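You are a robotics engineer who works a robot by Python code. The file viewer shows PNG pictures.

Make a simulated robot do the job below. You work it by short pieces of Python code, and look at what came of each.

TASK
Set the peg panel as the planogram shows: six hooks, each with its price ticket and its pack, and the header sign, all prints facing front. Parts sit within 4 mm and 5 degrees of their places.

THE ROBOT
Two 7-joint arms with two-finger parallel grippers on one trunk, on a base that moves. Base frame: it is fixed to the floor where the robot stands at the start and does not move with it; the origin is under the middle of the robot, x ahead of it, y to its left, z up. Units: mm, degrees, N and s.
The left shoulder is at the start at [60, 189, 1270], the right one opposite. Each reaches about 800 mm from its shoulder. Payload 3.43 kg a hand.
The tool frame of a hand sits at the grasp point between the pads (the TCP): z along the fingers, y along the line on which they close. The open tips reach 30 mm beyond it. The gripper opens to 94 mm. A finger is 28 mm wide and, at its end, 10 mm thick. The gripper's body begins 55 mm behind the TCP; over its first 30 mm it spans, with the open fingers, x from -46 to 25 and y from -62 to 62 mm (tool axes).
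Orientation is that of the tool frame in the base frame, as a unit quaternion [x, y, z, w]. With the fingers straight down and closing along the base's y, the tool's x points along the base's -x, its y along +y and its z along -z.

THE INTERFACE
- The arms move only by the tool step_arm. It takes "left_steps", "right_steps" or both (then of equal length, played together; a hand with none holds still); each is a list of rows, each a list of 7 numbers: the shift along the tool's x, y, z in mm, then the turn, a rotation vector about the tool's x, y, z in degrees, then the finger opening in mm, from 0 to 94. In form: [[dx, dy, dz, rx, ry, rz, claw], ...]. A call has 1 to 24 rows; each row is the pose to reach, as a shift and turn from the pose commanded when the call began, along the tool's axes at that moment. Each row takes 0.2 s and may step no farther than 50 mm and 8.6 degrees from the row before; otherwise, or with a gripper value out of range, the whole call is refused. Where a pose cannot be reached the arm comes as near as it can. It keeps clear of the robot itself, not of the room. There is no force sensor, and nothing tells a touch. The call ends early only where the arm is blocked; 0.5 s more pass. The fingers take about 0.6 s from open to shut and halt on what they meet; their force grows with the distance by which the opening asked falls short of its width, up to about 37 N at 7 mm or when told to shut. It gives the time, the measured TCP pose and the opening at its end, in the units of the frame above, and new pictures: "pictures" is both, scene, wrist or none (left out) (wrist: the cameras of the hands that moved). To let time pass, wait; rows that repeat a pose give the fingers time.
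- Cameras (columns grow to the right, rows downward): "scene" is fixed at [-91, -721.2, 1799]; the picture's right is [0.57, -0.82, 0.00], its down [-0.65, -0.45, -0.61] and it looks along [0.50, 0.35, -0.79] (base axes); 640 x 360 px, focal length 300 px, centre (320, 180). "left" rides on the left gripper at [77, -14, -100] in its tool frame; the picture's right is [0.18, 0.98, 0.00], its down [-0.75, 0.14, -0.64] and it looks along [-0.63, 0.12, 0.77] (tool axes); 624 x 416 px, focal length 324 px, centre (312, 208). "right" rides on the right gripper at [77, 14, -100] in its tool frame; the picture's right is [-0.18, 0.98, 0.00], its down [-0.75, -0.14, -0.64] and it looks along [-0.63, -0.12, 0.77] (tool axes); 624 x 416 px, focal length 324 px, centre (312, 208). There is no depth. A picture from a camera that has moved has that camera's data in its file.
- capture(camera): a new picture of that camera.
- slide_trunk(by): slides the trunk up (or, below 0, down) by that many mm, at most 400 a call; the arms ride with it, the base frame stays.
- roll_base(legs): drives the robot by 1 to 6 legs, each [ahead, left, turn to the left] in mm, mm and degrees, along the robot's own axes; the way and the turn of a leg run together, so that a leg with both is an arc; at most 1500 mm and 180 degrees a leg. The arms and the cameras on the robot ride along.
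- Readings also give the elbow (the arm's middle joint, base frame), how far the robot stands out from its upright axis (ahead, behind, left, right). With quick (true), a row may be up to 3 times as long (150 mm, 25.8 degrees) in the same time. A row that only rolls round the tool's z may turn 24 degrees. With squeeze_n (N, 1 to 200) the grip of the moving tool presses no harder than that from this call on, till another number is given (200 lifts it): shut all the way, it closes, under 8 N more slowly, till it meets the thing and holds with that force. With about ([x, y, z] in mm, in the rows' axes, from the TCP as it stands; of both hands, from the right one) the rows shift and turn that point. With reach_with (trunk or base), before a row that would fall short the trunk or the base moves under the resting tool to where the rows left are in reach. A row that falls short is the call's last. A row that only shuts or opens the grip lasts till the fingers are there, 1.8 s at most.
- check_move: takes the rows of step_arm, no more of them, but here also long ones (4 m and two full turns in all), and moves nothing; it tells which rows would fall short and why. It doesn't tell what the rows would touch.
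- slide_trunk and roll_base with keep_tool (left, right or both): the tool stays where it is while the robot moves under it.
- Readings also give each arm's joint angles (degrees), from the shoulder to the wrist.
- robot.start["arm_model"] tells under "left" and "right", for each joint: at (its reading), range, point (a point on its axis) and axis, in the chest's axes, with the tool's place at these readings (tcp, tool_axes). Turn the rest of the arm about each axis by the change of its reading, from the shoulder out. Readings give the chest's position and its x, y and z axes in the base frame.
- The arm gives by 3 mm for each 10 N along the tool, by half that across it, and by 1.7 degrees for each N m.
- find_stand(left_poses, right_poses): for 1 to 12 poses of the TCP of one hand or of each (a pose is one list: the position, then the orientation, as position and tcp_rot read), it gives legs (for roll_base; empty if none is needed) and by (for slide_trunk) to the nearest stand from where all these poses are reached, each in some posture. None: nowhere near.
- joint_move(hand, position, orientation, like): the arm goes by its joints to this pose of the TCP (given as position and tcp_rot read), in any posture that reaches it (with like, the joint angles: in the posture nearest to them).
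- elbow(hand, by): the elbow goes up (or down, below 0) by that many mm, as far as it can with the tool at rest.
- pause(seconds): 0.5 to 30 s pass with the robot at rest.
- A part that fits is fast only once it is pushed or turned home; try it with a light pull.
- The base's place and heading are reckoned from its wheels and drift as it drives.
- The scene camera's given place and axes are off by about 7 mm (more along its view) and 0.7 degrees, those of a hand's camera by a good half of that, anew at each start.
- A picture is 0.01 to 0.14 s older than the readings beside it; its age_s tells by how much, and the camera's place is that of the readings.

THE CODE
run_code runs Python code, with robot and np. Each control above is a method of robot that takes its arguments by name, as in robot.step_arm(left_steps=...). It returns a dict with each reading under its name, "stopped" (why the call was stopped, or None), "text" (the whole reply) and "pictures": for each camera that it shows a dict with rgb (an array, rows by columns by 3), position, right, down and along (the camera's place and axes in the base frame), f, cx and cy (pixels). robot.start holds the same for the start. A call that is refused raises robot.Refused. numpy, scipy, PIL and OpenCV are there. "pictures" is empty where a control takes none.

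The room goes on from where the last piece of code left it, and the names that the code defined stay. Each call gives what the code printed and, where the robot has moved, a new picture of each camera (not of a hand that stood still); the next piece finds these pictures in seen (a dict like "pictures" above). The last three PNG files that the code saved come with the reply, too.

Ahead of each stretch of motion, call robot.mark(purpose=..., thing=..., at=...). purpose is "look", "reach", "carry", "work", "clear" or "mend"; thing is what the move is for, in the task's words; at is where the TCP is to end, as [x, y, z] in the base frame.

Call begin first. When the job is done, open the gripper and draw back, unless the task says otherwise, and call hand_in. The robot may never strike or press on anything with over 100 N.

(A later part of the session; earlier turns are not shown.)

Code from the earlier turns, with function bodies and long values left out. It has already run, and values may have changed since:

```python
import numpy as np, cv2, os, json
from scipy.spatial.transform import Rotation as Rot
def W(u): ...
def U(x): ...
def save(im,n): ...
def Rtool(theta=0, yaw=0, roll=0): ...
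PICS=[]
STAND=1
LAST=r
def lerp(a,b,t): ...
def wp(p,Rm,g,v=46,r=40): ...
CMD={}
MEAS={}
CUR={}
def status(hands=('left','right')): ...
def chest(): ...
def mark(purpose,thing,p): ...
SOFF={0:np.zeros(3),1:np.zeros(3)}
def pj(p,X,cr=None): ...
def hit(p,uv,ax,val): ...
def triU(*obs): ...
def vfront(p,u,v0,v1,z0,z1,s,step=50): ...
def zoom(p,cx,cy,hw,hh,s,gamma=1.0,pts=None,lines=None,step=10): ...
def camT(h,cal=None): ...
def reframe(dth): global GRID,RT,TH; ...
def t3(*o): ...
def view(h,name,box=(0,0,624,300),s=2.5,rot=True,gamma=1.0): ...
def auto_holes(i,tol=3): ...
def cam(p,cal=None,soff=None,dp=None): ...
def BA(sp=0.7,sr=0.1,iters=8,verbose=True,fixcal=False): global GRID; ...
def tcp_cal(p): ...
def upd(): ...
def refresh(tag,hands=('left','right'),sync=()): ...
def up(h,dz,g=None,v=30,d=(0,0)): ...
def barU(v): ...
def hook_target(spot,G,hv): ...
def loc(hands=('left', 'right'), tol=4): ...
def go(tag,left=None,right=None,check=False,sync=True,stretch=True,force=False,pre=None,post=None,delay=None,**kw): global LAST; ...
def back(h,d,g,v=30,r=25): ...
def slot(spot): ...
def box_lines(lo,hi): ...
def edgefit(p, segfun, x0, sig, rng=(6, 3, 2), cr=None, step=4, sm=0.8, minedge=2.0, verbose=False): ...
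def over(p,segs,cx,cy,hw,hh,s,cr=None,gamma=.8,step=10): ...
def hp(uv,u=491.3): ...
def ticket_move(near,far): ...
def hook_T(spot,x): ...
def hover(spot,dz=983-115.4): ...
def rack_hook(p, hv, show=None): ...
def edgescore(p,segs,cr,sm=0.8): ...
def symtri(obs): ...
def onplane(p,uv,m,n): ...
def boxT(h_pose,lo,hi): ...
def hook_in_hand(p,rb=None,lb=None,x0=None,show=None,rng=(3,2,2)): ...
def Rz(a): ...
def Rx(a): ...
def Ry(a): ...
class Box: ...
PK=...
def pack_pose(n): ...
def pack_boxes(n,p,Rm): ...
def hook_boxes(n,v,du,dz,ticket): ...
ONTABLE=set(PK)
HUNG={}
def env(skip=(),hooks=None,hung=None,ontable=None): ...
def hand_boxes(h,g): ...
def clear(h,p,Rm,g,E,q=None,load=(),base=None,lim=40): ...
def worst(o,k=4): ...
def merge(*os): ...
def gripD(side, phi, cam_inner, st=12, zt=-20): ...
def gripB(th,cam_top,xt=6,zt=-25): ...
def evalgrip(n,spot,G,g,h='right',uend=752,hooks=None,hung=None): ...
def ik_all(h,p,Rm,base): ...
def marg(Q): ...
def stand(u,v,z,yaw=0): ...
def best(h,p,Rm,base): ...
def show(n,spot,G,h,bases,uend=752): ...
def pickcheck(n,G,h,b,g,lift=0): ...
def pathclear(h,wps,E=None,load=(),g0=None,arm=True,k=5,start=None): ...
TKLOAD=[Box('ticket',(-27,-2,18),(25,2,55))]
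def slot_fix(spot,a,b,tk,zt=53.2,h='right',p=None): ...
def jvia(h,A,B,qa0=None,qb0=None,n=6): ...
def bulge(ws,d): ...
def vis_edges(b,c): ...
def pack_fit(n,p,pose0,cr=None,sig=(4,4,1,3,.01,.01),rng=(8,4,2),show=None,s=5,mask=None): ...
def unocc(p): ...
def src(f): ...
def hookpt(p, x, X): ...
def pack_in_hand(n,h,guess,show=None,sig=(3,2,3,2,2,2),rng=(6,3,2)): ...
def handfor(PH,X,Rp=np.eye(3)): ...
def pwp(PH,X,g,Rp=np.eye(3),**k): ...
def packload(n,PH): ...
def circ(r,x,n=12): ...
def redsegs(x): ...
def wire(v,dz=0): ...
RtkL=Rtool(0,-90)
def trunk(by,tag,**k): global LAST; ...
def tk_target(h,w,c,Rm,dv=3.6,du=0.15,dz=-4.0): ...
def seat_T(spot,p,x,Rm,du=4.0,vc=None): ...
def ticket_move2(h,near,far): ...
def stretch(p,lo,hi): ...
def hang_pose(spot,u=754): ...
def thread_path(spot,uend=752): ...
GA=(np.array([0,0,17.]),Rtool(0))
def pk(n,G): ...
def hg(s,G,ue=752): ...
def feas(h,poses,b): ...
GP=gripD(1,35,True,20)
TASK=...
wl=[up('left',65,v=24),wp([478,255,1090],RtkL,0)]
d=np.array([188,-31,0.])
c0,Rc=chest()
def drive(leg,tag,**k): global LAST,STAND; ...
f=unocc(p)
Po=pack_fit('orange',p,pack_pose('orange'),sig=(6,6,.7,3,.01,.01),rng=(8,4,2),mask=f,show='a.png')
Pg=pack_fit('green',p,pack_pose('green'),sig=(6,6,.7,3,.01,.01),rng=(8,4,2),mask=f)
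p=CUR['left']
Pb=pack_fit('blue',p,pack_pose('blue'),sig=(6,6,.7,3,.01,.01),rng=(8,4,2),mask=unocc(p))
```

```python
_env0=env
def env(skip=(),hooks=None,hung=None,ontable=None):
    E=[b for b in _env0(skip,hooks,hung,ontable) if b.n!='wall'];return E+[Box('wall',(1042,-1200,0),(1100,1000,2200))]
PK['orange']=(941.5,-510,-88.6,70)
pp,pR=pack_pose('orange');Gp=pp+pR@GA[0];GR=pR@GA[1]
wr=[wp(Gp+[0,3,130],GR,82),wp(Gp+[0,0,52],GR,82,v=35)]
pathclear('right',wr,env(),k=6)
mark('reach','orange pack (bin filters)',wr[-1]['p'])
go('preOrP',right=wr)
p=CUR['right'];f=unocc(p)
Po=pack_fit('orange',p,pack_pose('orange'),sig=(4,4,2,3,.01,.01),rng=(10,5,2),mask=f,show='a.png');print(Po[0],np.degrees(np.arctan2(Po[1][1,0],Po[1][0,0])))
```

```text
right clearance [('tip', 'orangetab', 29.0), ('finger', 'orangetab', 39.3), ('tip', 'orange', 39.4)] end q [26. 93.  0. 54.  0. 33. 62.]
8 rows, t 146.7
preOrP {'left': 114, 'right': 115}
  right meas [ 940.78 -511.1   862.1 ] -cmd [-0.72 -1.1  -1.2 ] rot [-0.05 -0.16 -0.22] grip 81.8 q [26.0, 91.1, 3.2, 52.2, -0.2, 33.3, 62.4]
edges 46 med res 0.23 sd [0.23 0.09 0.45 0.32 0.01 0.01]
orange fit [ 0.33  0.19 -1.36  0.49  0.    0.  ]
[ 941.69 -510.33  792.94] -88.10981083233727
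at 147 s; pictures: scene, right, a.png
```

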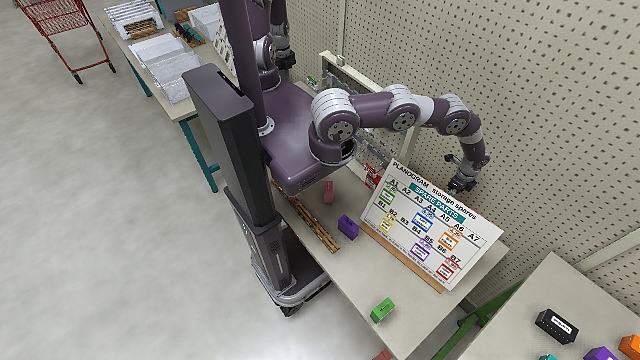

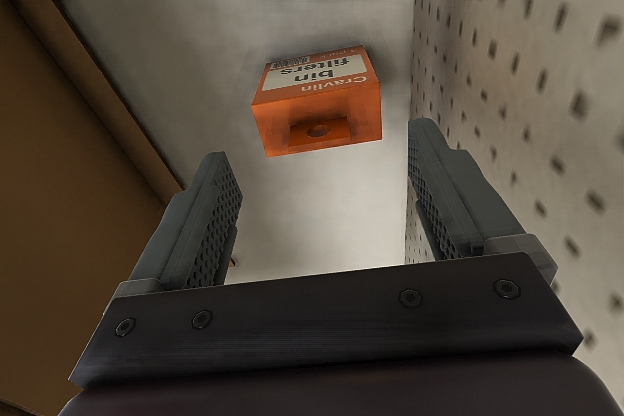

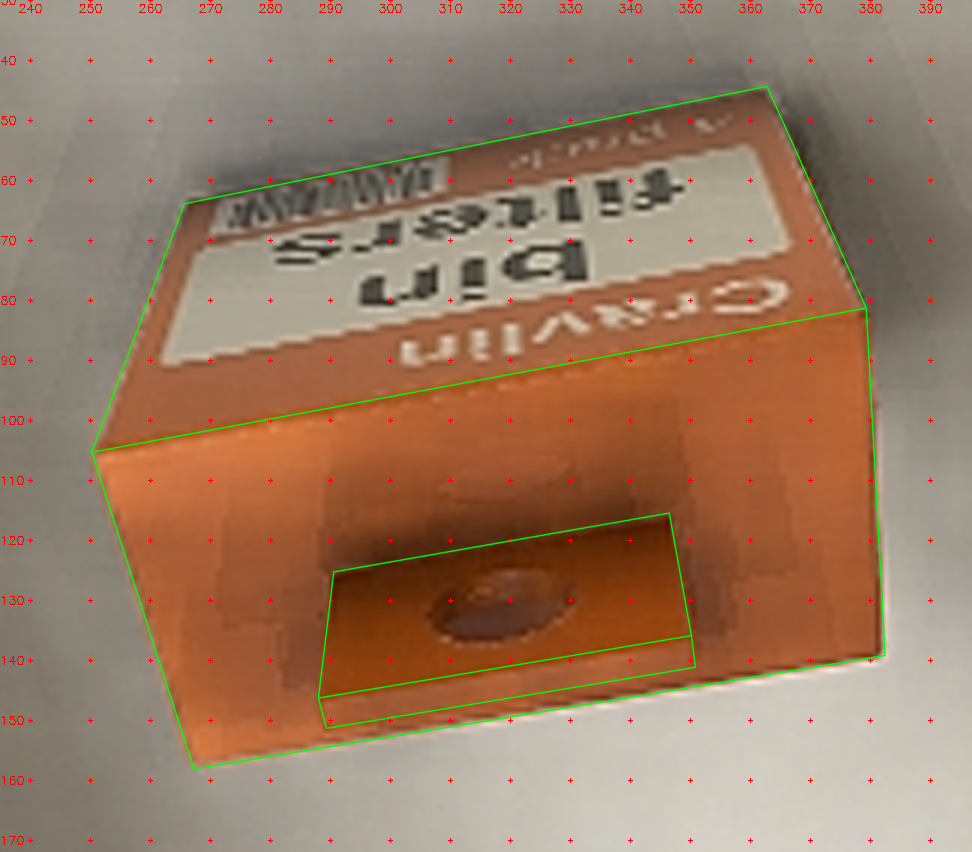

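```python
Gp=Po[0]+Po[1]@GA[0]+[0,0,1.0];GR=Po[1]@GA[1]
wr=[wp(Gp,GR,82,v=22)]
mark('reach','orange pack (bin filters)',Gp)
go('grOrP',right=wr,post={'right':60})
tp,tR=MEAS['right']
g0=(tR.T@(Po[0]+[0,0,.7]-tp),tR.T@Po[1])
PH=pack_in_hand('orange','right',g0,'a.png')
print('pack now',tp+tR@PH[0],Rot.from_matrix(tR@PH[1]).as_rotvec(degrees=True))
```

```text
6 rows, t 148.4
grOrP {'left': 116, 'right': 117}
  right meas [ 941.13 -510.6   810.43] -cmd [-0.56 -0.27 -0.51] rot [-0.07  0.19  0.29] grip 68.9 q [26.1, 106.1, -1.7, 37.0, 0.5, 38.6, 61.8]
edges 55 med res 0.24 sd [0.2  0.1  0.31 0.22 0.12 0.22]
orange fit [ 1.4  -0.51 -2.03 -0.5   0.6  -0.06]
pack in tool [-1.21  0.04 18.82]
pack now [ 941.23 -511.75  791.61] [  0.41   0.52 -88.61]
at 148 s; pictures: scene, right, a.png
```

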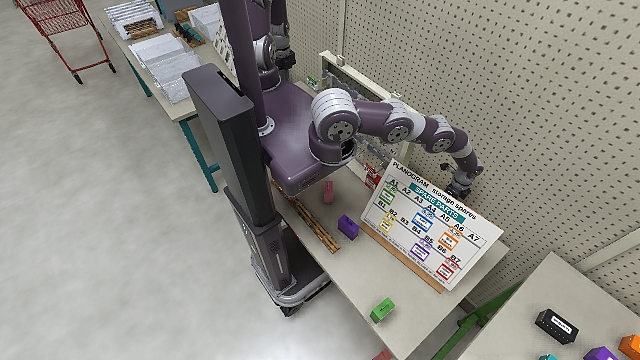

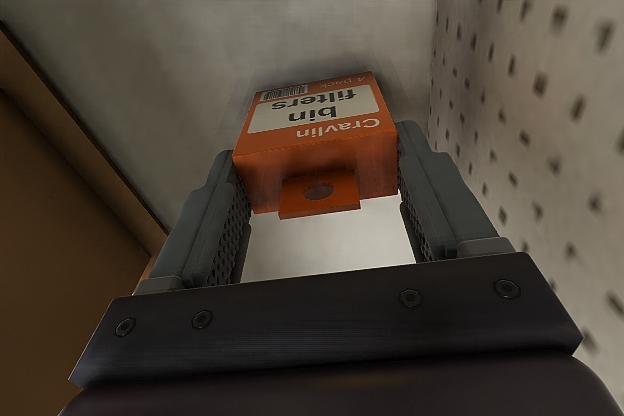

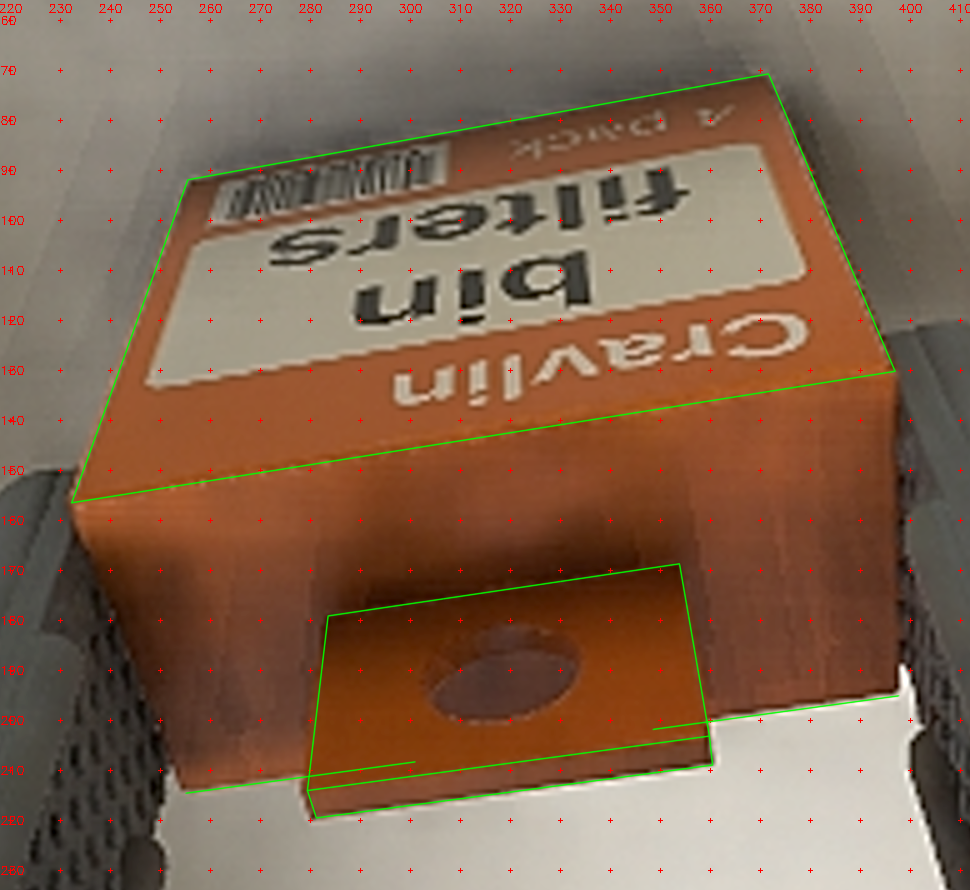

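```python
PH=(PH[0]+[0.2,0,-0.3],PH[1]);PHO=PH;ONTABLE.discard('orange')
a=up('right',200,v=40);a['r']=40
wr=[a,pwp(PH,[925,-505,1100],60,Rz(-80),r=50),pwp(PH,[790,-470,1108],60,Rz(-50)),pwp(PH,[672,-370,1090],60,Rz(-15)),pwp(PH,[668,-225,1062],60,r=30),pwp(PH,[688,-204.3,1057],60,v=25)]
pathclear('right',wr,env(skip=('table',)),load=packload('orange',PH),g0=69,k=8)
go('x',right=wr,check=2)
```

```text
right clearance [('finger', 'A6holder', 9.6), ('block', 'A6holder', 15.2), ('bump', 'A6holder', 15.2), ('bump', 'A6upwire', 20.9), ('orange', 'A6lowwire', 21.0), ('orangetab', 'A6holder', 23.7), ('block', 'A6upwire', 24.5), ('tip', 'A6holder', 29.2)] end q [-26.   2.  52. 122.  -1.   3.  26.]
x 21 rows: right hand would fall short: row 17, 18, 19, 20, 21 (row 17: the arm would meet the robot's body; short by 47.0 mm and 7.0 degrees; the last pose is in reach with the trunk moved by -100.0 mm; with reach_with the robot looks for a place from which the rows are in reach)
0 [[941, -511, 823]]
1 [[941, -511, 856]]
2 [[941, -511, 895]]
3 [[941, -511, 934]]
4 [[941, -511, 974]]
5 [[939, -510, 1015]]
6 [[934, -508, 1058]]
7 [[921, -503, 1101]]
8 [[890, -495, 1120]]
9 [[854, -486, 1123]]
10 [[819, -477, 1125]]
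11 [[786, -464, 1125]]
12 [[758, -443, 1122]]
13 [[732, -421, 1118]]
14 [[705, -399, 1114]]
15 [[681, -373, 1109]]
16 [[670, -331, 1101]]
17 [[669, -287, 1092]]
18 [[667, -242, 1084]]
19 [[678, -213, 1078]]
20 [[687, -204, 1076]]
at 148 s; pictures: scene
```

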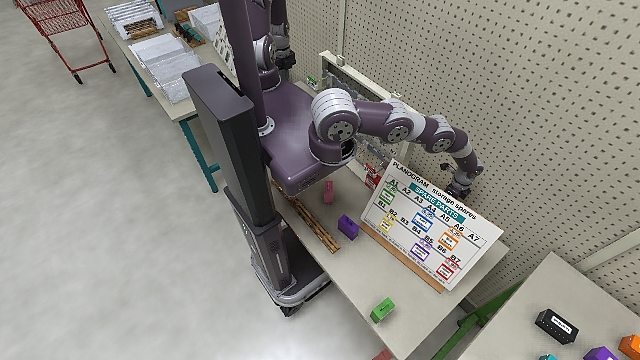

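```python
RW=np.array([W(e)-W(np.zeros(3)) for e in np.eye(3)]).T
def pose7(p_,R_): return [float(x) for x in W(np.array(p_,float))]+[float(x) for x in Rot.from_matrix(RW@R_).as_quat()]
def fs(name,left=None,right=None):
    k={}
    if left: k['left_poses']=[pose7(*x) for x in left]
    if right: k['right_poses']=[pose7(*x) for x in right]
    try: r=robot.find_stand(**k);print(name,'|',r['text'][:300].replace('\n',' ; '))
    except Exception as e: print(name,'refused',e)
oh=[handfor(PH,X) for X in ([690,-260,1060],[690,-204.3,1057],[750,-204.3,1047])]
fs('orange hang',right=oh)
fs('orange hang 700',right=[handfor(PH,X) for X in ([700,-204.3,1057],)])
fs('orange hang 715',right=[handfor(PH,X) for X in ([715,-204.3,1057],)])
for k,(h,ps) in TASK.items(): fs(k,**{h:ps})
```

```text
orange hang | legs: [] ; by: -100.0
orange hang 700 | legs: [] ; by: -100.0
orange hang 715 | legs: [] ; by: 0.0
orPick | legs: [[0.0, -75.0, 0.0]] ; by: -200.0
orHang | legs: [] ; by: -100.0
orTk | legs: [] ; by: 0.0
puPick | legs: [] ; by: 0.0
puHang | legs: [] ; by: -100.0
yePick | legs: [] ; by: -200.0
yeHang | legs: [[0.0, 75.0, 0.0]] ; by: -200.0
grPick | legs: [] ; by: -100.0
grHang | legs: [] ; by: 0.0
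blPickL | legs: [] ; by: 0.0
blHangL | legs: [] ; by: 0.0
at 148 s; pictures: scene
```

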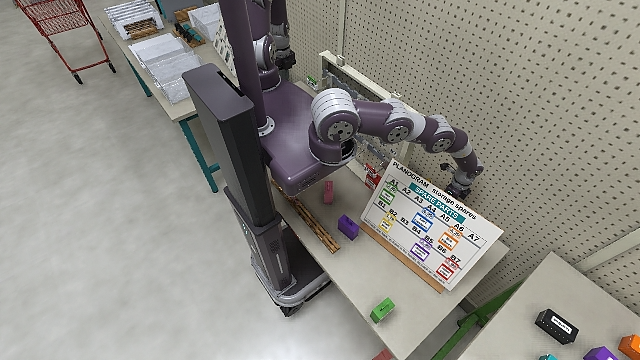

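```python
for X,yw in (([700,-380,1058],-20),([680,-330,1058],-10),([680,-290,1058],-10),([680,-290,1058],0),([670,-290,1058],0),([680,-250,1058],0),([670,-250,1058],0),([680,-215,1058],0),([670,-204,1058],0)):
    fs(str(X)+str(yw),right=[handfor(PH,X,Rz(yw))])
a=up('right',200,v=40);a['r']=40
wr=[a,pwp(PH,[925,-505,1105],60,Rz(-80),r=50),pwp(PH,[800,-470,1135],60,Rz(-50)),pwp(PH,[712,-400,1155],60,Rz(-25))]
pathclear('right',wr,env(skip=('table',)),load=packload('orange',PH),g0=69,k=8)
go('x',right=wr,check=True)
print(worst(clear('right',wr[-1]['p']-[0,0,100],wr[-1]['R'],69,env(),load=packload('orange',PH),lim=60)))
print(worst(clear('left',MEAS['left'][0]-[0,0,100],MEAS['left'][1],3,env(),load=TKLOAD,lim=100)))
```

```text
[700, -380, 1058]-20 | legs: [] ; by: 0.0
[680, -330, 1058]-10 | legs: [] ; by: -100.0
[680, -290, 1058]-10 | legs: [] ; by: -100.0
[680, -290, 1058]0 | legs: [] ; by: -100.0
[670, -290, 1058]0 | legs: [] ; by: -100.0
[680, -250, 1058]0 | legs: [] ; by: -100.0
[670, -250, 1058]0 | legs: [] ; by: -100.0
[680, -215, 1058]0 | legs: [] ; by: -100.0
[670, -204, 1058]0 | legs: [] ; by: -100.0
right clearance [('elbow', 'postR', 33.0)] end q [ 26.  15.   0. 146.   0.  19.  -2.]
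x 16 rows: every row is in reach
[('orange', 'plano', 29.9), ('block', 'postR', 54.6)]
[('bump', 'A1holder', 59.3), ('bump', 'A1ticket', 63.9), ('wrist', 'A1holder', 68.6), ('wrist', 'A1ticket', 71.3)]
at 148 s; pictures: scene
```

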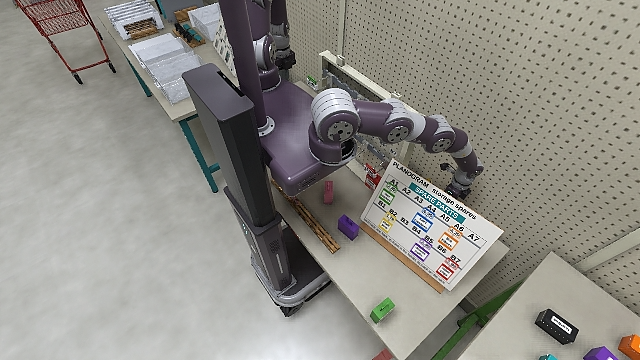

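```python
mark('carry','orange pack (bin filters) to A6',handfor(PH,[688,-204.3,1057])[0])
go('orUp',right=wr)
trunk(-100,'orDown')
PH2=pack_in_hand('orange','right',PH)
wr=[pwp(PH,[676,-335,1060],60,Rz(-8)),pwp(PH,[672,-228,1059],60,r=30),pwp(PH,[688,-204.3,1057],60,v=25)]
pathclear('right',wr,env(),load=packload('orange',PH),g0=69,k=8)
go('x',right=wr,check=2)
```

```text
16 rows, t 152.1
orUp {'left': 118, 'right': 119}
  right meas [ 711.83 -401.09 1175.26] -cmd [ 0.91 -1.49  1.75] rot [ 0.22 -0.13  0.27] grip 68.9 q [26.4, 4.9, 17.1, 136.1, 0.0, 21.4, -1.4]
trunk None -101.09999999999991 [ 438.21 -105.21 1226.9 ]
orDown {'left': 120, 'right': 121}
  left meas [664.28 223.31 988.96] -cmd [-6.78 -3.63  0.46] rot [-0.22  0.14  0.4 ] grip 3.0 q [39.5, 18.7, 26.0, 136.2, 1.3, -1.2, -130.8]
  right meas [ 712.63 -399.39 1076.23] -cmd [1.71 0.21 3.82] rot [ 0.2  -0.04  0.21] grip 68.9 q [26.3, 3.8, 18.1, 135.4, -0.1, 22.3, -1.3]
edges 54 med res 0.42 sd [0.25 0.11 0.36 0.31 0.17 0.31]
orange fit [-0.72  0.09  0.87  1.14 -0.28  0.54]
pack in tool [-0.3   0.13 17.65]
right clearance [('finger', 'A6holder', 9.6), ('block', 'A6holder', 15.2), ('bump', 'A6holder', 15.2), ('bump', 'A6upwire', 20.9), ('orange', 'A6lowwire', 21.0), ('orangetab', 'A6holder', 23.7), ('block', 'A6upwire', 24.5), ('orange', 'plano', 30.2)] end q [-25.  -3.  24. 138.  -0.  20.  25.]
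x 7 rows: every row is in reach
0 [[708, -391, 1077]]
1 [[695, -370, 1077]]
2 [[679, -335, 1078]]
3 [[673, -290, 1078]]
4 [[672, -246, 1078]]
5 [[680, -215, 1076]]
6 [[687, -204, 1076]]
at 154 s; pictures: scene, right, left
```

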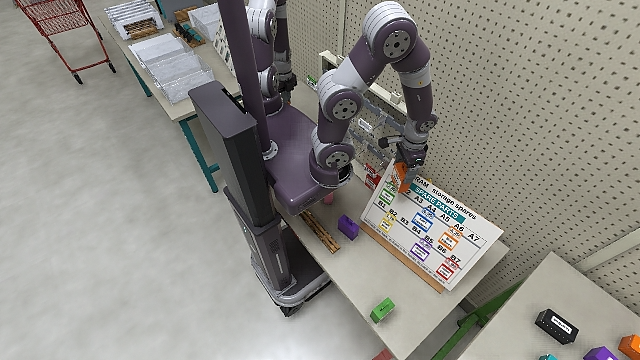

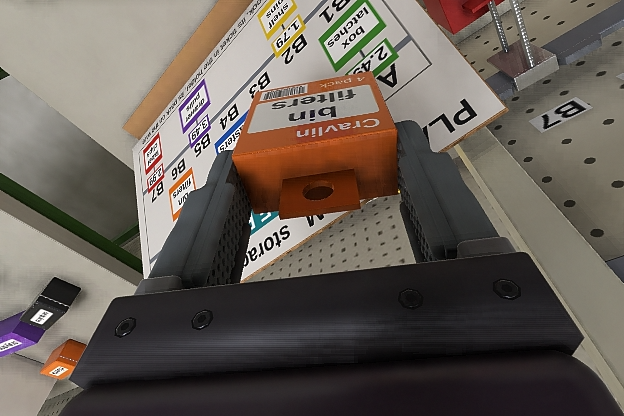

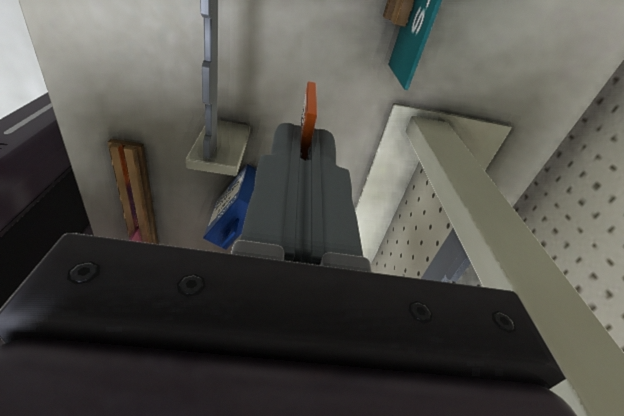

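```python
loc(('right',),6);print(SOFF)
wr=[pwp(PH,[676,-335,1060],60,Rz(-8)),pwp(PH,[672,-228,1059],60,r=30),pwp(PH,[687,-204.3,1057],60,v=25)]
go('preOrA6',right=wr)
loc(('right',),5);print(SOFF)
view('right','r.png',box=(0,0,624,300),s=2.5)
```

```text
holes 121 8 8
  right loc [ 710.49 -401.3  1076.42] -cmd [-0.43 -1.7   4.01] rot [ 0.21 -0.09  0.38] dp [-0.   -0.    0.13 -0.03 -0.04 -0.  ]
{0: array([-2.75, -0.1 ,  0.27]), 1: array([0., 0., 0.]), 2: array([-1.02, -1.52, -0.17])}
7 rows, t 156.4
preOrA6 {'left': 122, 'right': 123}
  right meas [ 686.21 -205.88 1075.33] -cmd [ 0.35 -1.49 -0.18] rot [-0.38 -0.08 -0.09] grip 68.9 q [-24.8, -2.9, 21.4, 139.5, 1.1, 21.4, 23.2]
holes 123 32 35
  right loc [ 687.04 -204.34 1074.87] -cmd [ 1.19  0.05 -0.64] rot [-0.46 -0.03 -0.14] dp [ 0.23  0.53 -0.38  0.08  0.05  0.04]
{0: array([-2.74, -0.11,  0.27]), 1: array([0., 0., 0.]), 2: array([-0.38, -0.72, -0.16])}
at 156 s; pictures: scene, right, r.png
```

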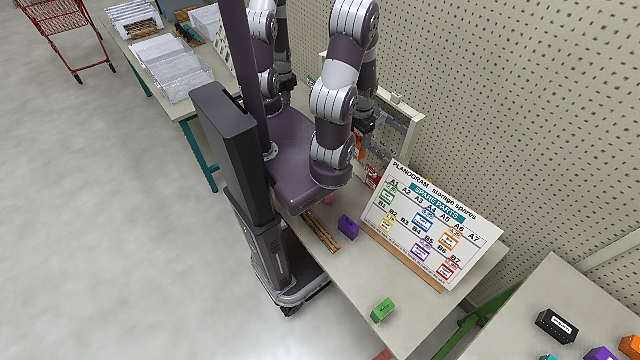

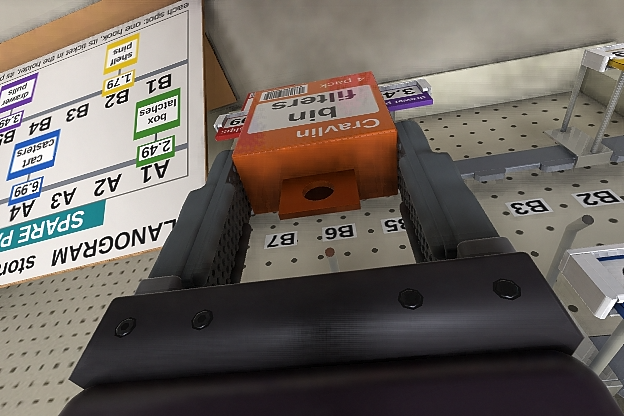

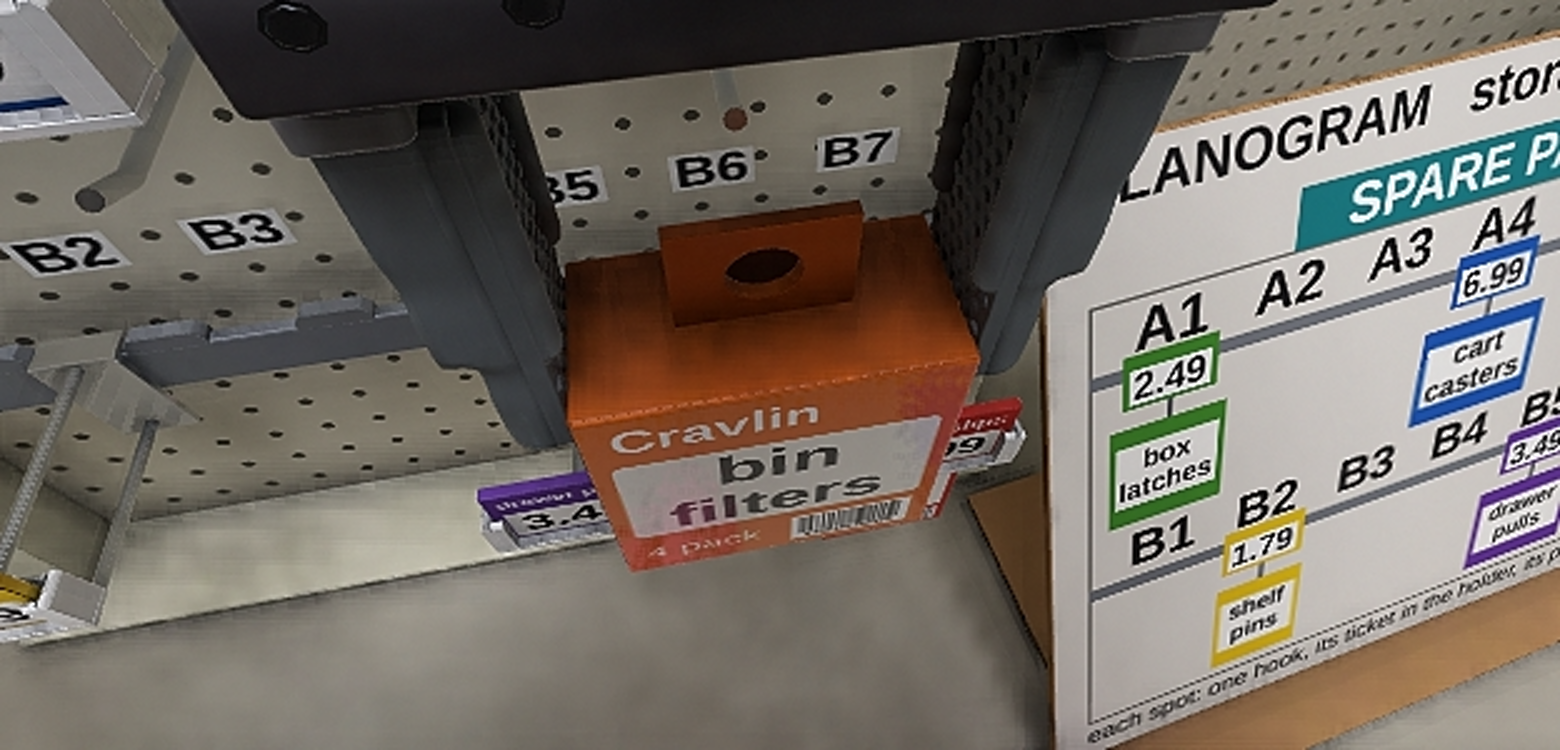

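```python
p=CUR['right']
save(np.hstack([zoom(p,330,252,14,14,18,1,step=5),zoom(p,588,222,14,14,18,1,step=5),zoom(PICS[90],545,149,14,14,18,1,step=5)]),'a.png')
def hole_fit(h,PH,x=-1.5,r=6.6,show=None):
    p=CUR[h];cr=camT(h)
    sf=lambda y:(circ(r+y[2],x,10)+[0,y[0],11.9+y[1]])@PH[1].T+PH[0]
    y=edgefit(p,sf,np.zeros(3),[2,2,.3],rng=(3,2,2),cr=cr,verbose=True);print('hole offset (y,z,r)',y)
    if show: q=pj(p,sf(y).mean((0,1)),cr);save(over(p,sf(y),q[0],q[1],45,35,10,cr,gamma=.6),show)
    return y
hole_fit('right',PH,show='b.png')
```

```text
edges 10 med res 0.16 sd [0.15 0.17 0.12]
hole offset (y,z,r) [-0.11 -0.1   0.36]
at 156 s; pictures: a.png, b.png
```

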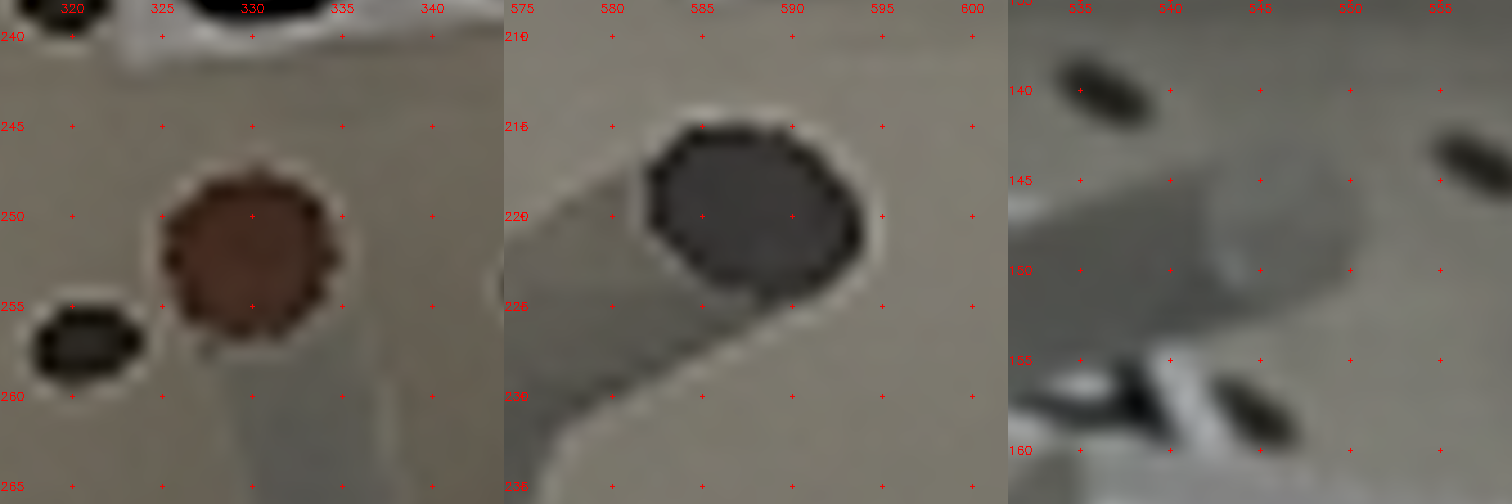

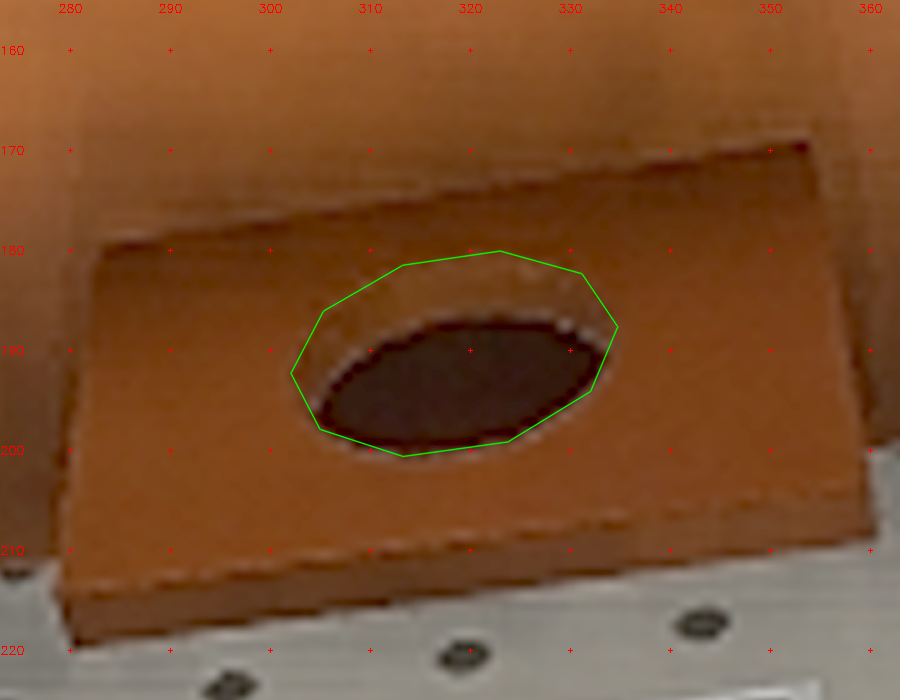

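```python
tA4=triU((p,np.array([587.9,219.8])),(PICS[90],np.array([546.3,147.8])));print('A4 tip',tA4)
tA6=hit(p,(329.9,252.2),0,tA4[0][0]);print('A6 tip',tA6, hit(p,(329.9,252.2),2,1067.4))
def thread(PH,v,zt,uend,g,dv_end=0,ut=726.5):
    z=zt-11.9
    return [pwp(PH,[ut-10,v,z+.3],g,v=14,r=4),pwp(PH,[ut+.5,v,z-.2],g,v=8,r=4),pwp(PH,[ut+11.5,v,z-4.6],g,v=8,r=4),pwp(PH,[uend,v+dv_end,z-5],g,v=8,r=2),pwp(PH,[uend,v+dv_end,z-8],g,v=4)]
wr=thread(PH,tA6[1],1067.4,749,60)
pathclear('right',[dict(w,g=69) for w in wr],env(skip=('A6lowwire',)),load=packload('orange',PH),g0=69,k=8)
go('x',right=wr,check=2)
```

```text
A4 tip (array([ 726.4 ,  -85.17, 1067.61]), [[0.2, 0.2], [-0.2, -0.3]])
A6 tip [ 726.4  -205.   1067.79] [ 726.83 -205.04 1067.4 ]
right clearance [('finger', 'A6holder', 2.0), ('block', 'A6holder', 5.5), ('bump', 'beam', 9.7), ('block', 'A6upwire', 10.9), ('bump', 'A6upwire', 11.3), ('bump', 'A6plate', 11.6), ('orangetab', 'A6holder', 12.0), ('bump', 'barA', 12.6)] end q [-19.   7.  20. 129.  -0.  24.  19.]
x 7 rows: every row is in reach
0 [[698, -205, 1075]]
1 [[712, -205, 1074]]
2 [[722, -205, 1074]]
3 [[730, -205, 1072]]
4 [[737, -205, 1070]]
5 [[745, -205, 1069]]
6 [[748, -205, 1066]]
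at 156 s; pictures: scene
```

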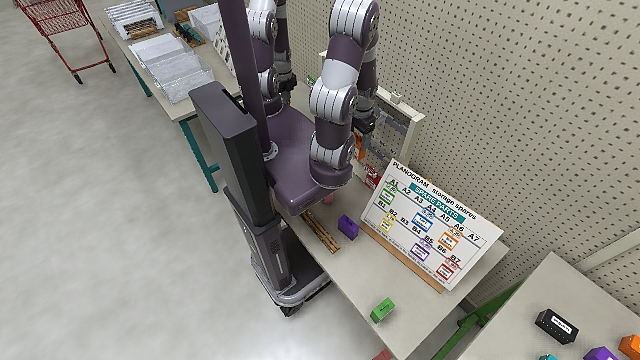

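```python
wr=thread(PH,-205.0,1067.7,749.5,60)
for w_ in wr: w_['v']*=0.8
mark('carry','orange pack (bin filters) onto hook A6',wr[-1]['p'])
go('thrOr',right=wr)
loc(('right',),5)
tp,tR=MEAS['right'];print('pack',tp+tR@PH[0])
view('right','r.png',box=(100,0,524,300),s=3,gamma=.7)
```

```text
9 rows, t 158.6
thrOr {'left': 124, 'right': 125}
  right meas [ 745.98 -205.06 1066.09] -cmd [-2.38  0.03 -0.22] rot [ 0.4  -0.12 -0.07] grip 68.9 q [-19.7, 6.4, 20.5, 128.5, -0.6, 24.2, 19.7]
holes 125 41 42
  right loc [ 747.18 -205.62 1066.8 ] -cmd [-1.18 -0.54  0.49] rot [ 0.28 -0.07 -0.18] dp [ 0.72 -0.56  0.82  0.12  0.06  0.05]
pack [ 748.35 -205.63 1048.29]
at 159 s; pictures: scene, right, r.png
```

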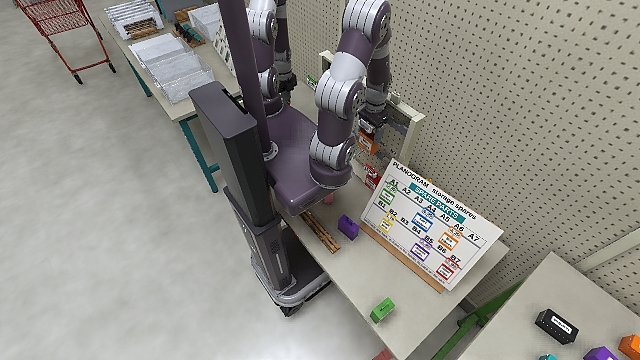

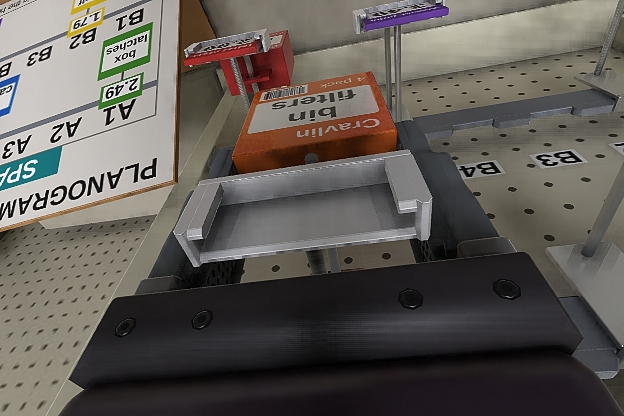

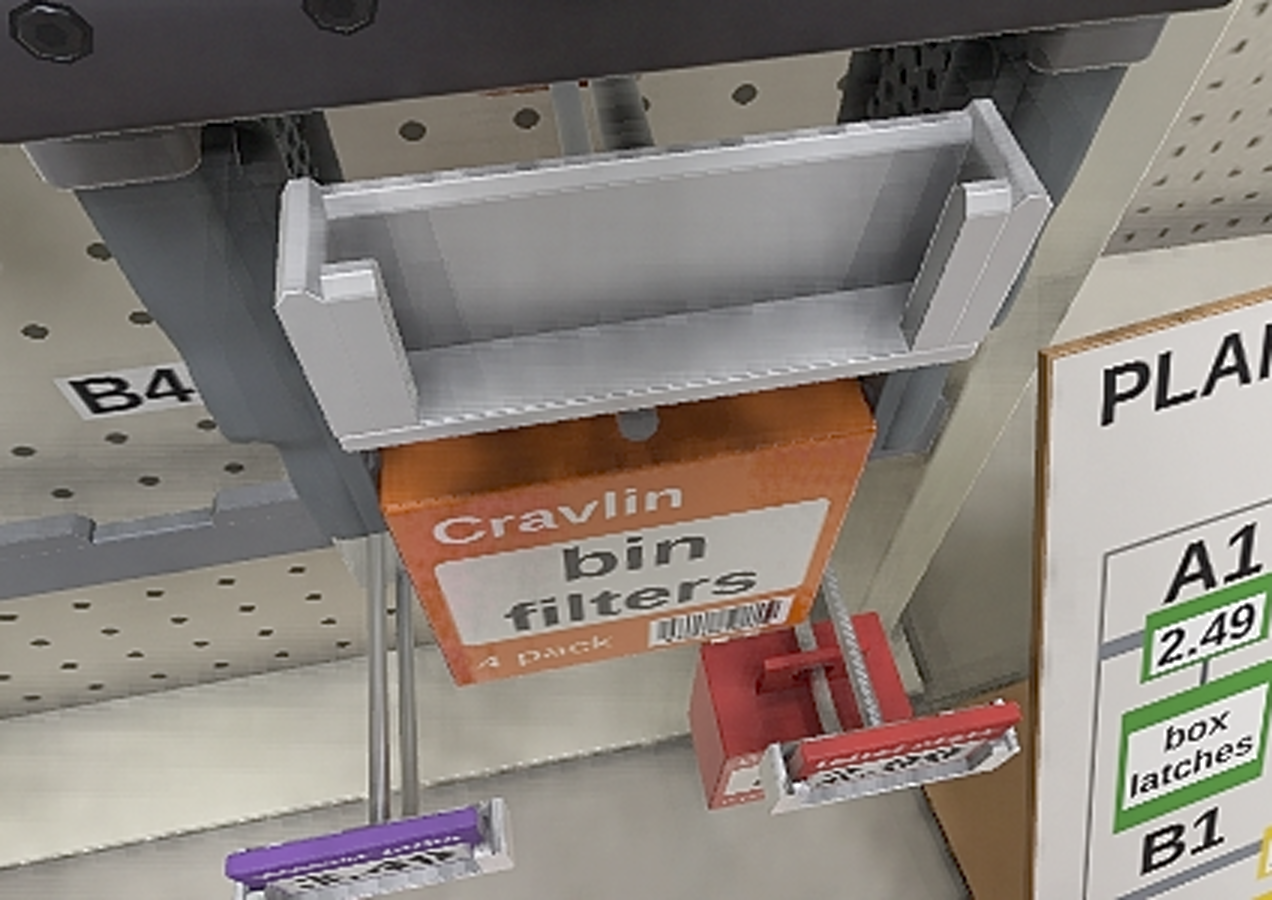

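```python
HUNG['orange']='A6'
for k in ('puPick','puHang','yePick','yeHang','grPick','grHang','blPickL','blHangL','orTk'): fs(k,**{TASK[k][0]:TASK[k][1]})
b=chest()
for G,nm in ((GP,'inner'),(gripD(1,35,False,20),'outer'),(gripD(-1,35,True,20),'-1 inner'),(gripD(-1,35,False,20),'-1 outer')):
    print(nm);show('purple','B5',G,'right',[b]);evalgrip('purple','B5',G,34)
```

```text
puPick | legs: [] ; by: 0.0
puHang | legs: [] ; by: 0.0
yePick | legs: [] ; by: -100.0
yeHang | legs: [[0.0, 75.0, 0.0]] ; by: -100.0
grPick | legs: [] ; by: 0.0
grHang | legs: [] ; by: 0.0
blPickL | legs: [] ; by: 0.0
blHangL | legs: [] ; by: 0.0
orTk | legs: [[-75.0, -75.0, 0.0]] ; by: 0.0
inner
purple right [ 437.69 -104.53 1220.4 ] pick [[68, 73, 20, 114, 51, 11, -38], [68, 73, 20, 114, -129, -11, 142]] | hang [[-58, 72, -8, 112, -30, 38, -3], [-58, 32, 76, 50, 158, -55, 165]] [[-50, 76, -8, 102, -32, 44, -10], [-50, 44, 60, 52, 153, -55, 162]]
purple pick [('tip', 'rail', 37.7)] | hang [('block', 'barB', 4.5), ('finger', 'B5holder', 10.4), ('tip', 'B5lowwire', 14.4), ('finger', 'B5ticket', 14.8)]
outer
purple right [ 437.69 -104.53 1220.4 ] pick [[68, 73, 20, 114, 51, 11, 142], [68, 73, 20, 114, -129, -11, -38]] | hang [[-58, 36, 64, 62, -23, 51, 168], [-58, 72, -8, 112, 150, -38, -3]] [[-50, 54, 36, 73, -30, 49, 166], [-50, 74, -4, 100, 148, -44, -10]]
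purple pick [('tip', 'rail', 37.7)] | hang [('camera', 'B2holder', -10.4), ('camera', 'B2ticket', -9.9), ('camera', 'B2upwire', -9.4), ('bracket', 'B2holder', -7.8)]
-1 inner
purple right [ 437.69 -104.53 1220.4 ] pick [[-70, 80, 28, 122, -138, 24, 116], [-70, 80, 28, 122, 42, -24, -64]] | hang [[2, 10, 92, 82, 93, 35, -6], [2, 51, 36, 120, -59, -42, 138]] [[1, 30, 68, 84, 92, 35, -4], [1, 66, 8, 124, -67, -39, 150]]
purple pick [('tip', 'rail', 29.5), ('finger', 'rail', 29.6)] | hang [('camera', 'orange', -16.5), ('wrist', 'orange', -16.1), ('block', 'B7ticket', -15.7), ('bracket', 'orange', -15.6)]
-1 outer
purple right [ 437.69 -104.53 1220.4 ] pick [[-70, 80, 28, 122, -138, 24, -64], [-70, 80, 28, 122, 42, -24, 116]] | hang [[2, 31, 64, 101, 111, 38, 152], [2, 51, 36, 120, -59, -42, -42]] [[1, 57, 24, 115, 110, 38, 154], [1, 59, 20, 117, -69, -38, -27]]
purple pick [('camera', 'pinktab', 18.4), ('camera', 'pink', 25.5), ('tip', 'rail', 29.5)] | hang [('wrist', 'orange', -16.1), ('camera', 'plano', -15.8), ('block', 'B7ticket', -15.7), ('block', 'B7holder', -15.5)]
at 159 s; pictures: scene
```

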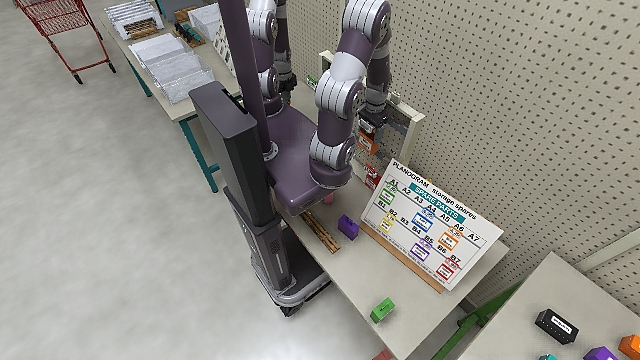

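```python
tp,tR=MEAS['right']
pp,pR=pack_pose('purple');Gp=pp+pR@GP[0];GR=pR@GP[1];pre=Gp-50*GR[:,2];print(Gp,pre)
R0=Rtool(0)
sl=lambda Ra,Rb,t:lerp((np.zeros(3),Ra,0),(np.zeros(3),Rb,0),t)[1]
wr=[wp(tp+[-30,0,4],R0,82,v=20,r=8),wp([684,-206,1080],R0,82,v=30,r=18),wp([680,-330,1060],sl(R0,GR,.3),60),wp([625,-430,935],sl(R0,GR,.8),54),wp(Gp-95*GR[:,2],GR,52,r=20),wp(pre,GR,52,v=30)]
pathclear('right',wr,env(),g0=82,k=8)
go('x',right=wr,pre={'right':81},check=2)
```

```text
[ 562.19 -376.97  798.87] [ 566.03 -405.39  839.83]
right clearance [('finger', 'A6holder', 1.0), ('tip', 'orange', 4.5), ('block', 'A6holder', 6.4), ('finger', 'orange', 7.8), ('bump', 'A6holder', 11.9), ('block', 'A6upwire', 12.0), ('bump', 'beam', 12.2), ('bump', 'A6upwire', 12.3)] end q [ 69.  64.  20. 116.  28.  16. -16.]
x 17 rows: every row is in reach
0 [[747, -206, 1067]]
1 [[735, -206, 1068]]
2 [[714, -206, 1072]]
3 [[685, -213, 1078]]
4 [[683, -249, 1073]]
5 [[681, -286, 1067]]
6 [[679, -320, 1059]]
7 [[672, -344, 1042]]
8 [[662, -362, 1020]]
9 [[653, -380, 998]]
10 [[643, -398, 975]]
11 [[633, -416, 953]]
12 [[618, -428, 929]]
13 [[595, -431, 904]]
14 [[572, -428, 876]]
15 [[567, -413, 850]]
16 [[566, -405, 840]]
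at 159 s; pictures: scene
```

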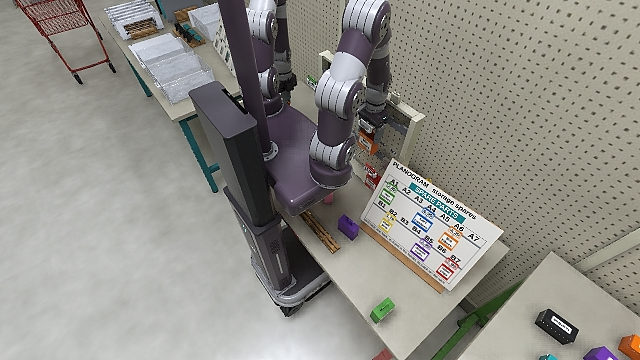

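```python
wr=[wp(tp+[-30,0.4,4],R0,82,v=20,r=8),wp([674,-205,1080],R0,82,v=30,r=14),wp([672,-275,1072],sl(R0,GR,.06),66),wp([672,-345,1045],sl(R0,GR,.33),56),wp([625,-430,935],sl(R0,GR,.8),54),wp(Gp-95*GR[:,2],GR,52,r=20),wp(pre,GR,52,v=30)]
pathclear('right',wr,env(),g0=82,k=6)
mark('reach','purple pack (drawer pulls)',pre)
go('prePuP',right=wr,pre={'right':81})
p=CUR['right'];f=unocc(p)
Po=pack_fit('purple',p,pack_pose('purple'),sig=(4,4,2,3,.01,.01),rng=(10,5,2),mask=f,show='a.png');print(Po[0],np.degrees(np.arctan2(Po[1][1,0],Po[1][0,0])))
sc=robot.capture(camera='scene')['pictures']['scene'];save(zoom(sc,375,150,45,50,9,step=20),'c.png')
```

```text
right clearance [('tip', 'orange', 4.5), ('block', 'A6holder', 6.4), ('finger', 'orange', 7.8), ('finger', 'A6holder', 8.9), ('block', 'A6upwire', 12.0), ('bump', 'beam', 12.2)] end q [ 69.  64.  20. 116.  28.  16. -16.]
18 rows, t 163.6
prePuP {'left': 126, 'right': 127}
  right meas [ 565.29 -404.78  837.95] -cmd [-0.74  0.61 -1.88] rot [-0.01 -0.13  0.12] grip 51.9 q [69.3, 51.2, 41.7, 102.6, 21.8, 20.1, -9.9]
edges 50 med res 0.28 sd [0.1  0.2  0.84 0.2  0.01 0.01]
purple fit [-0.58 -0.72 -2.59 -0.43 -0.    0.  ]
[ 557.67 -339.31  791.71] -172.72603838173708
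at 164 s; pictures: scene, right, a.png, c.png
```

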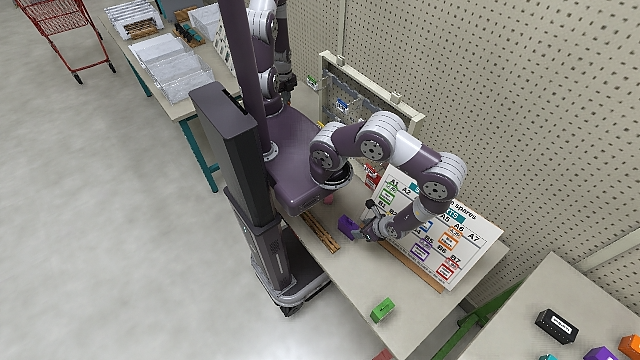

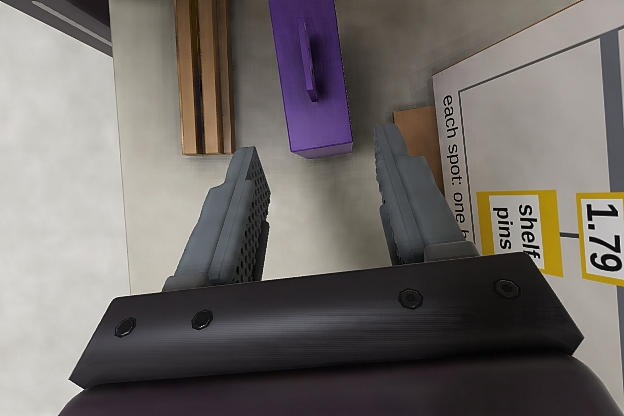

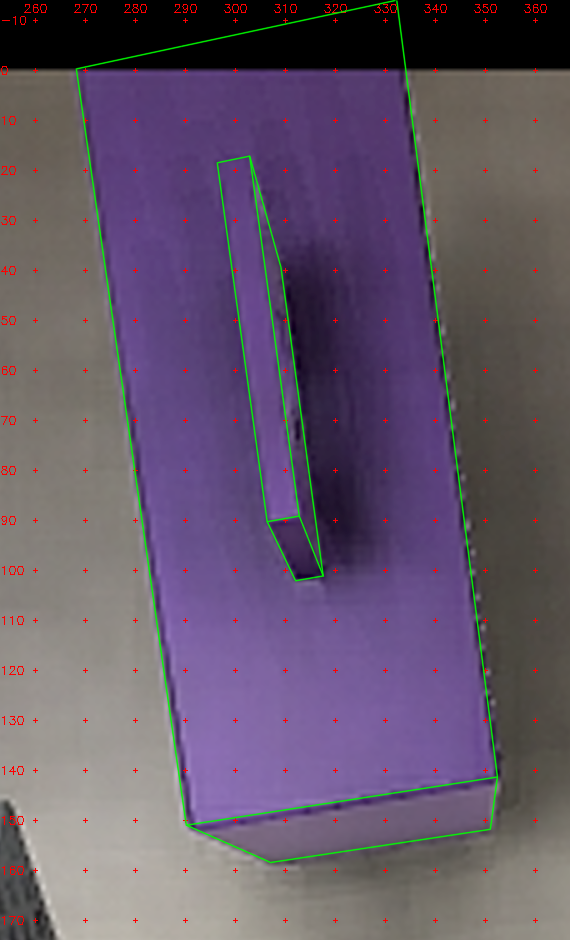

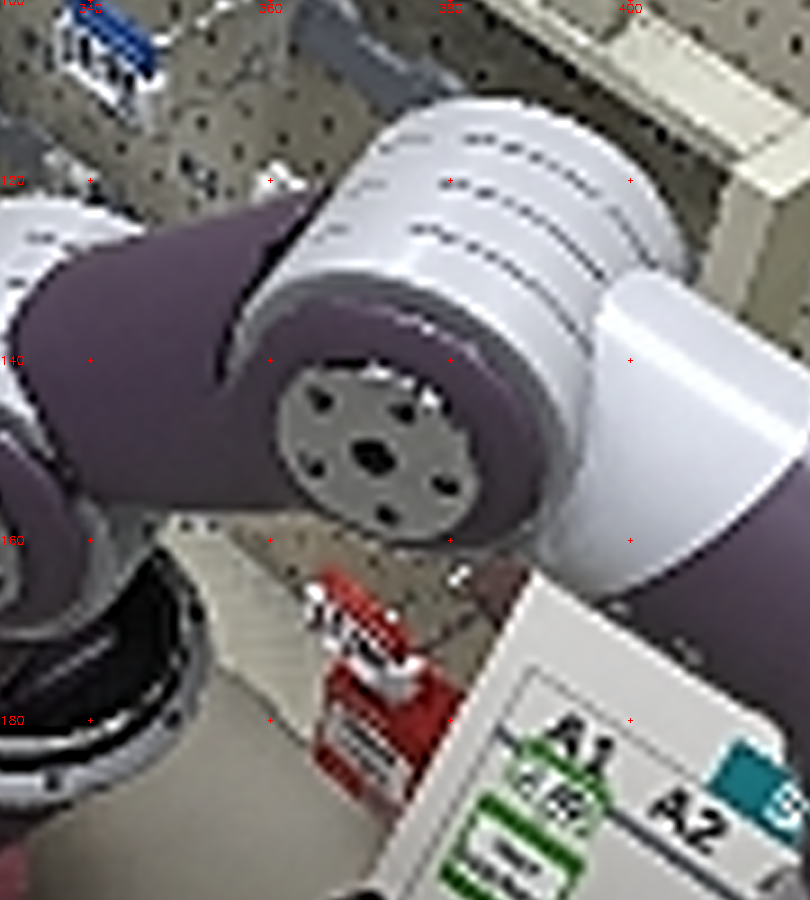

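```python
Gp=Po[0]+[0,0,1.5]+Po[1]@GP[0];GR=Po[1]@GP[1]
wr=[wp(Gp,GR,52,v=24)]
mark('reach','purple pack (drawer pulls)',Gp)
go('grPuP',right=wr,post={'right':22})
tp,tR=MEAS['right']
g0=(tR.T@(Po[0]+[0,0,1.5]-tp),tR.T@Po[1])
PH=pack_in_hand('purple','right',g0,'a.png')
print('pack now',tp+tR@PH[0],Rot.from_matrix(Po[1].T@tR@PH[1]).as_rotvec(degrees=True))
```

```text
5 rows, t 165.2
grPuP {'left': 128, 'right': 129}
  right meas [ 562.68 -375.41  800.54] -cmd [0.29 0.81 2.76] rot [-0.07  0.03  0.28] grip 31.9 q [67.6, 56.0, 49.1, 95.3, 32.4, 16.1, -18.9]
edges 45 med res 0.29 sd [0.11 0.19 0.28 0.21 0.35 0.92]
purple fit [-0.1   1.25 -1.57  0.33 -0.5  -9.4 ]
pack in tool [23.7  -0.44 27.49]
pack now [ 557.93 -340.54  791.64] [-9.4  -0.53  0.29]
at 165 s; pictures: scene, right, a.png
```

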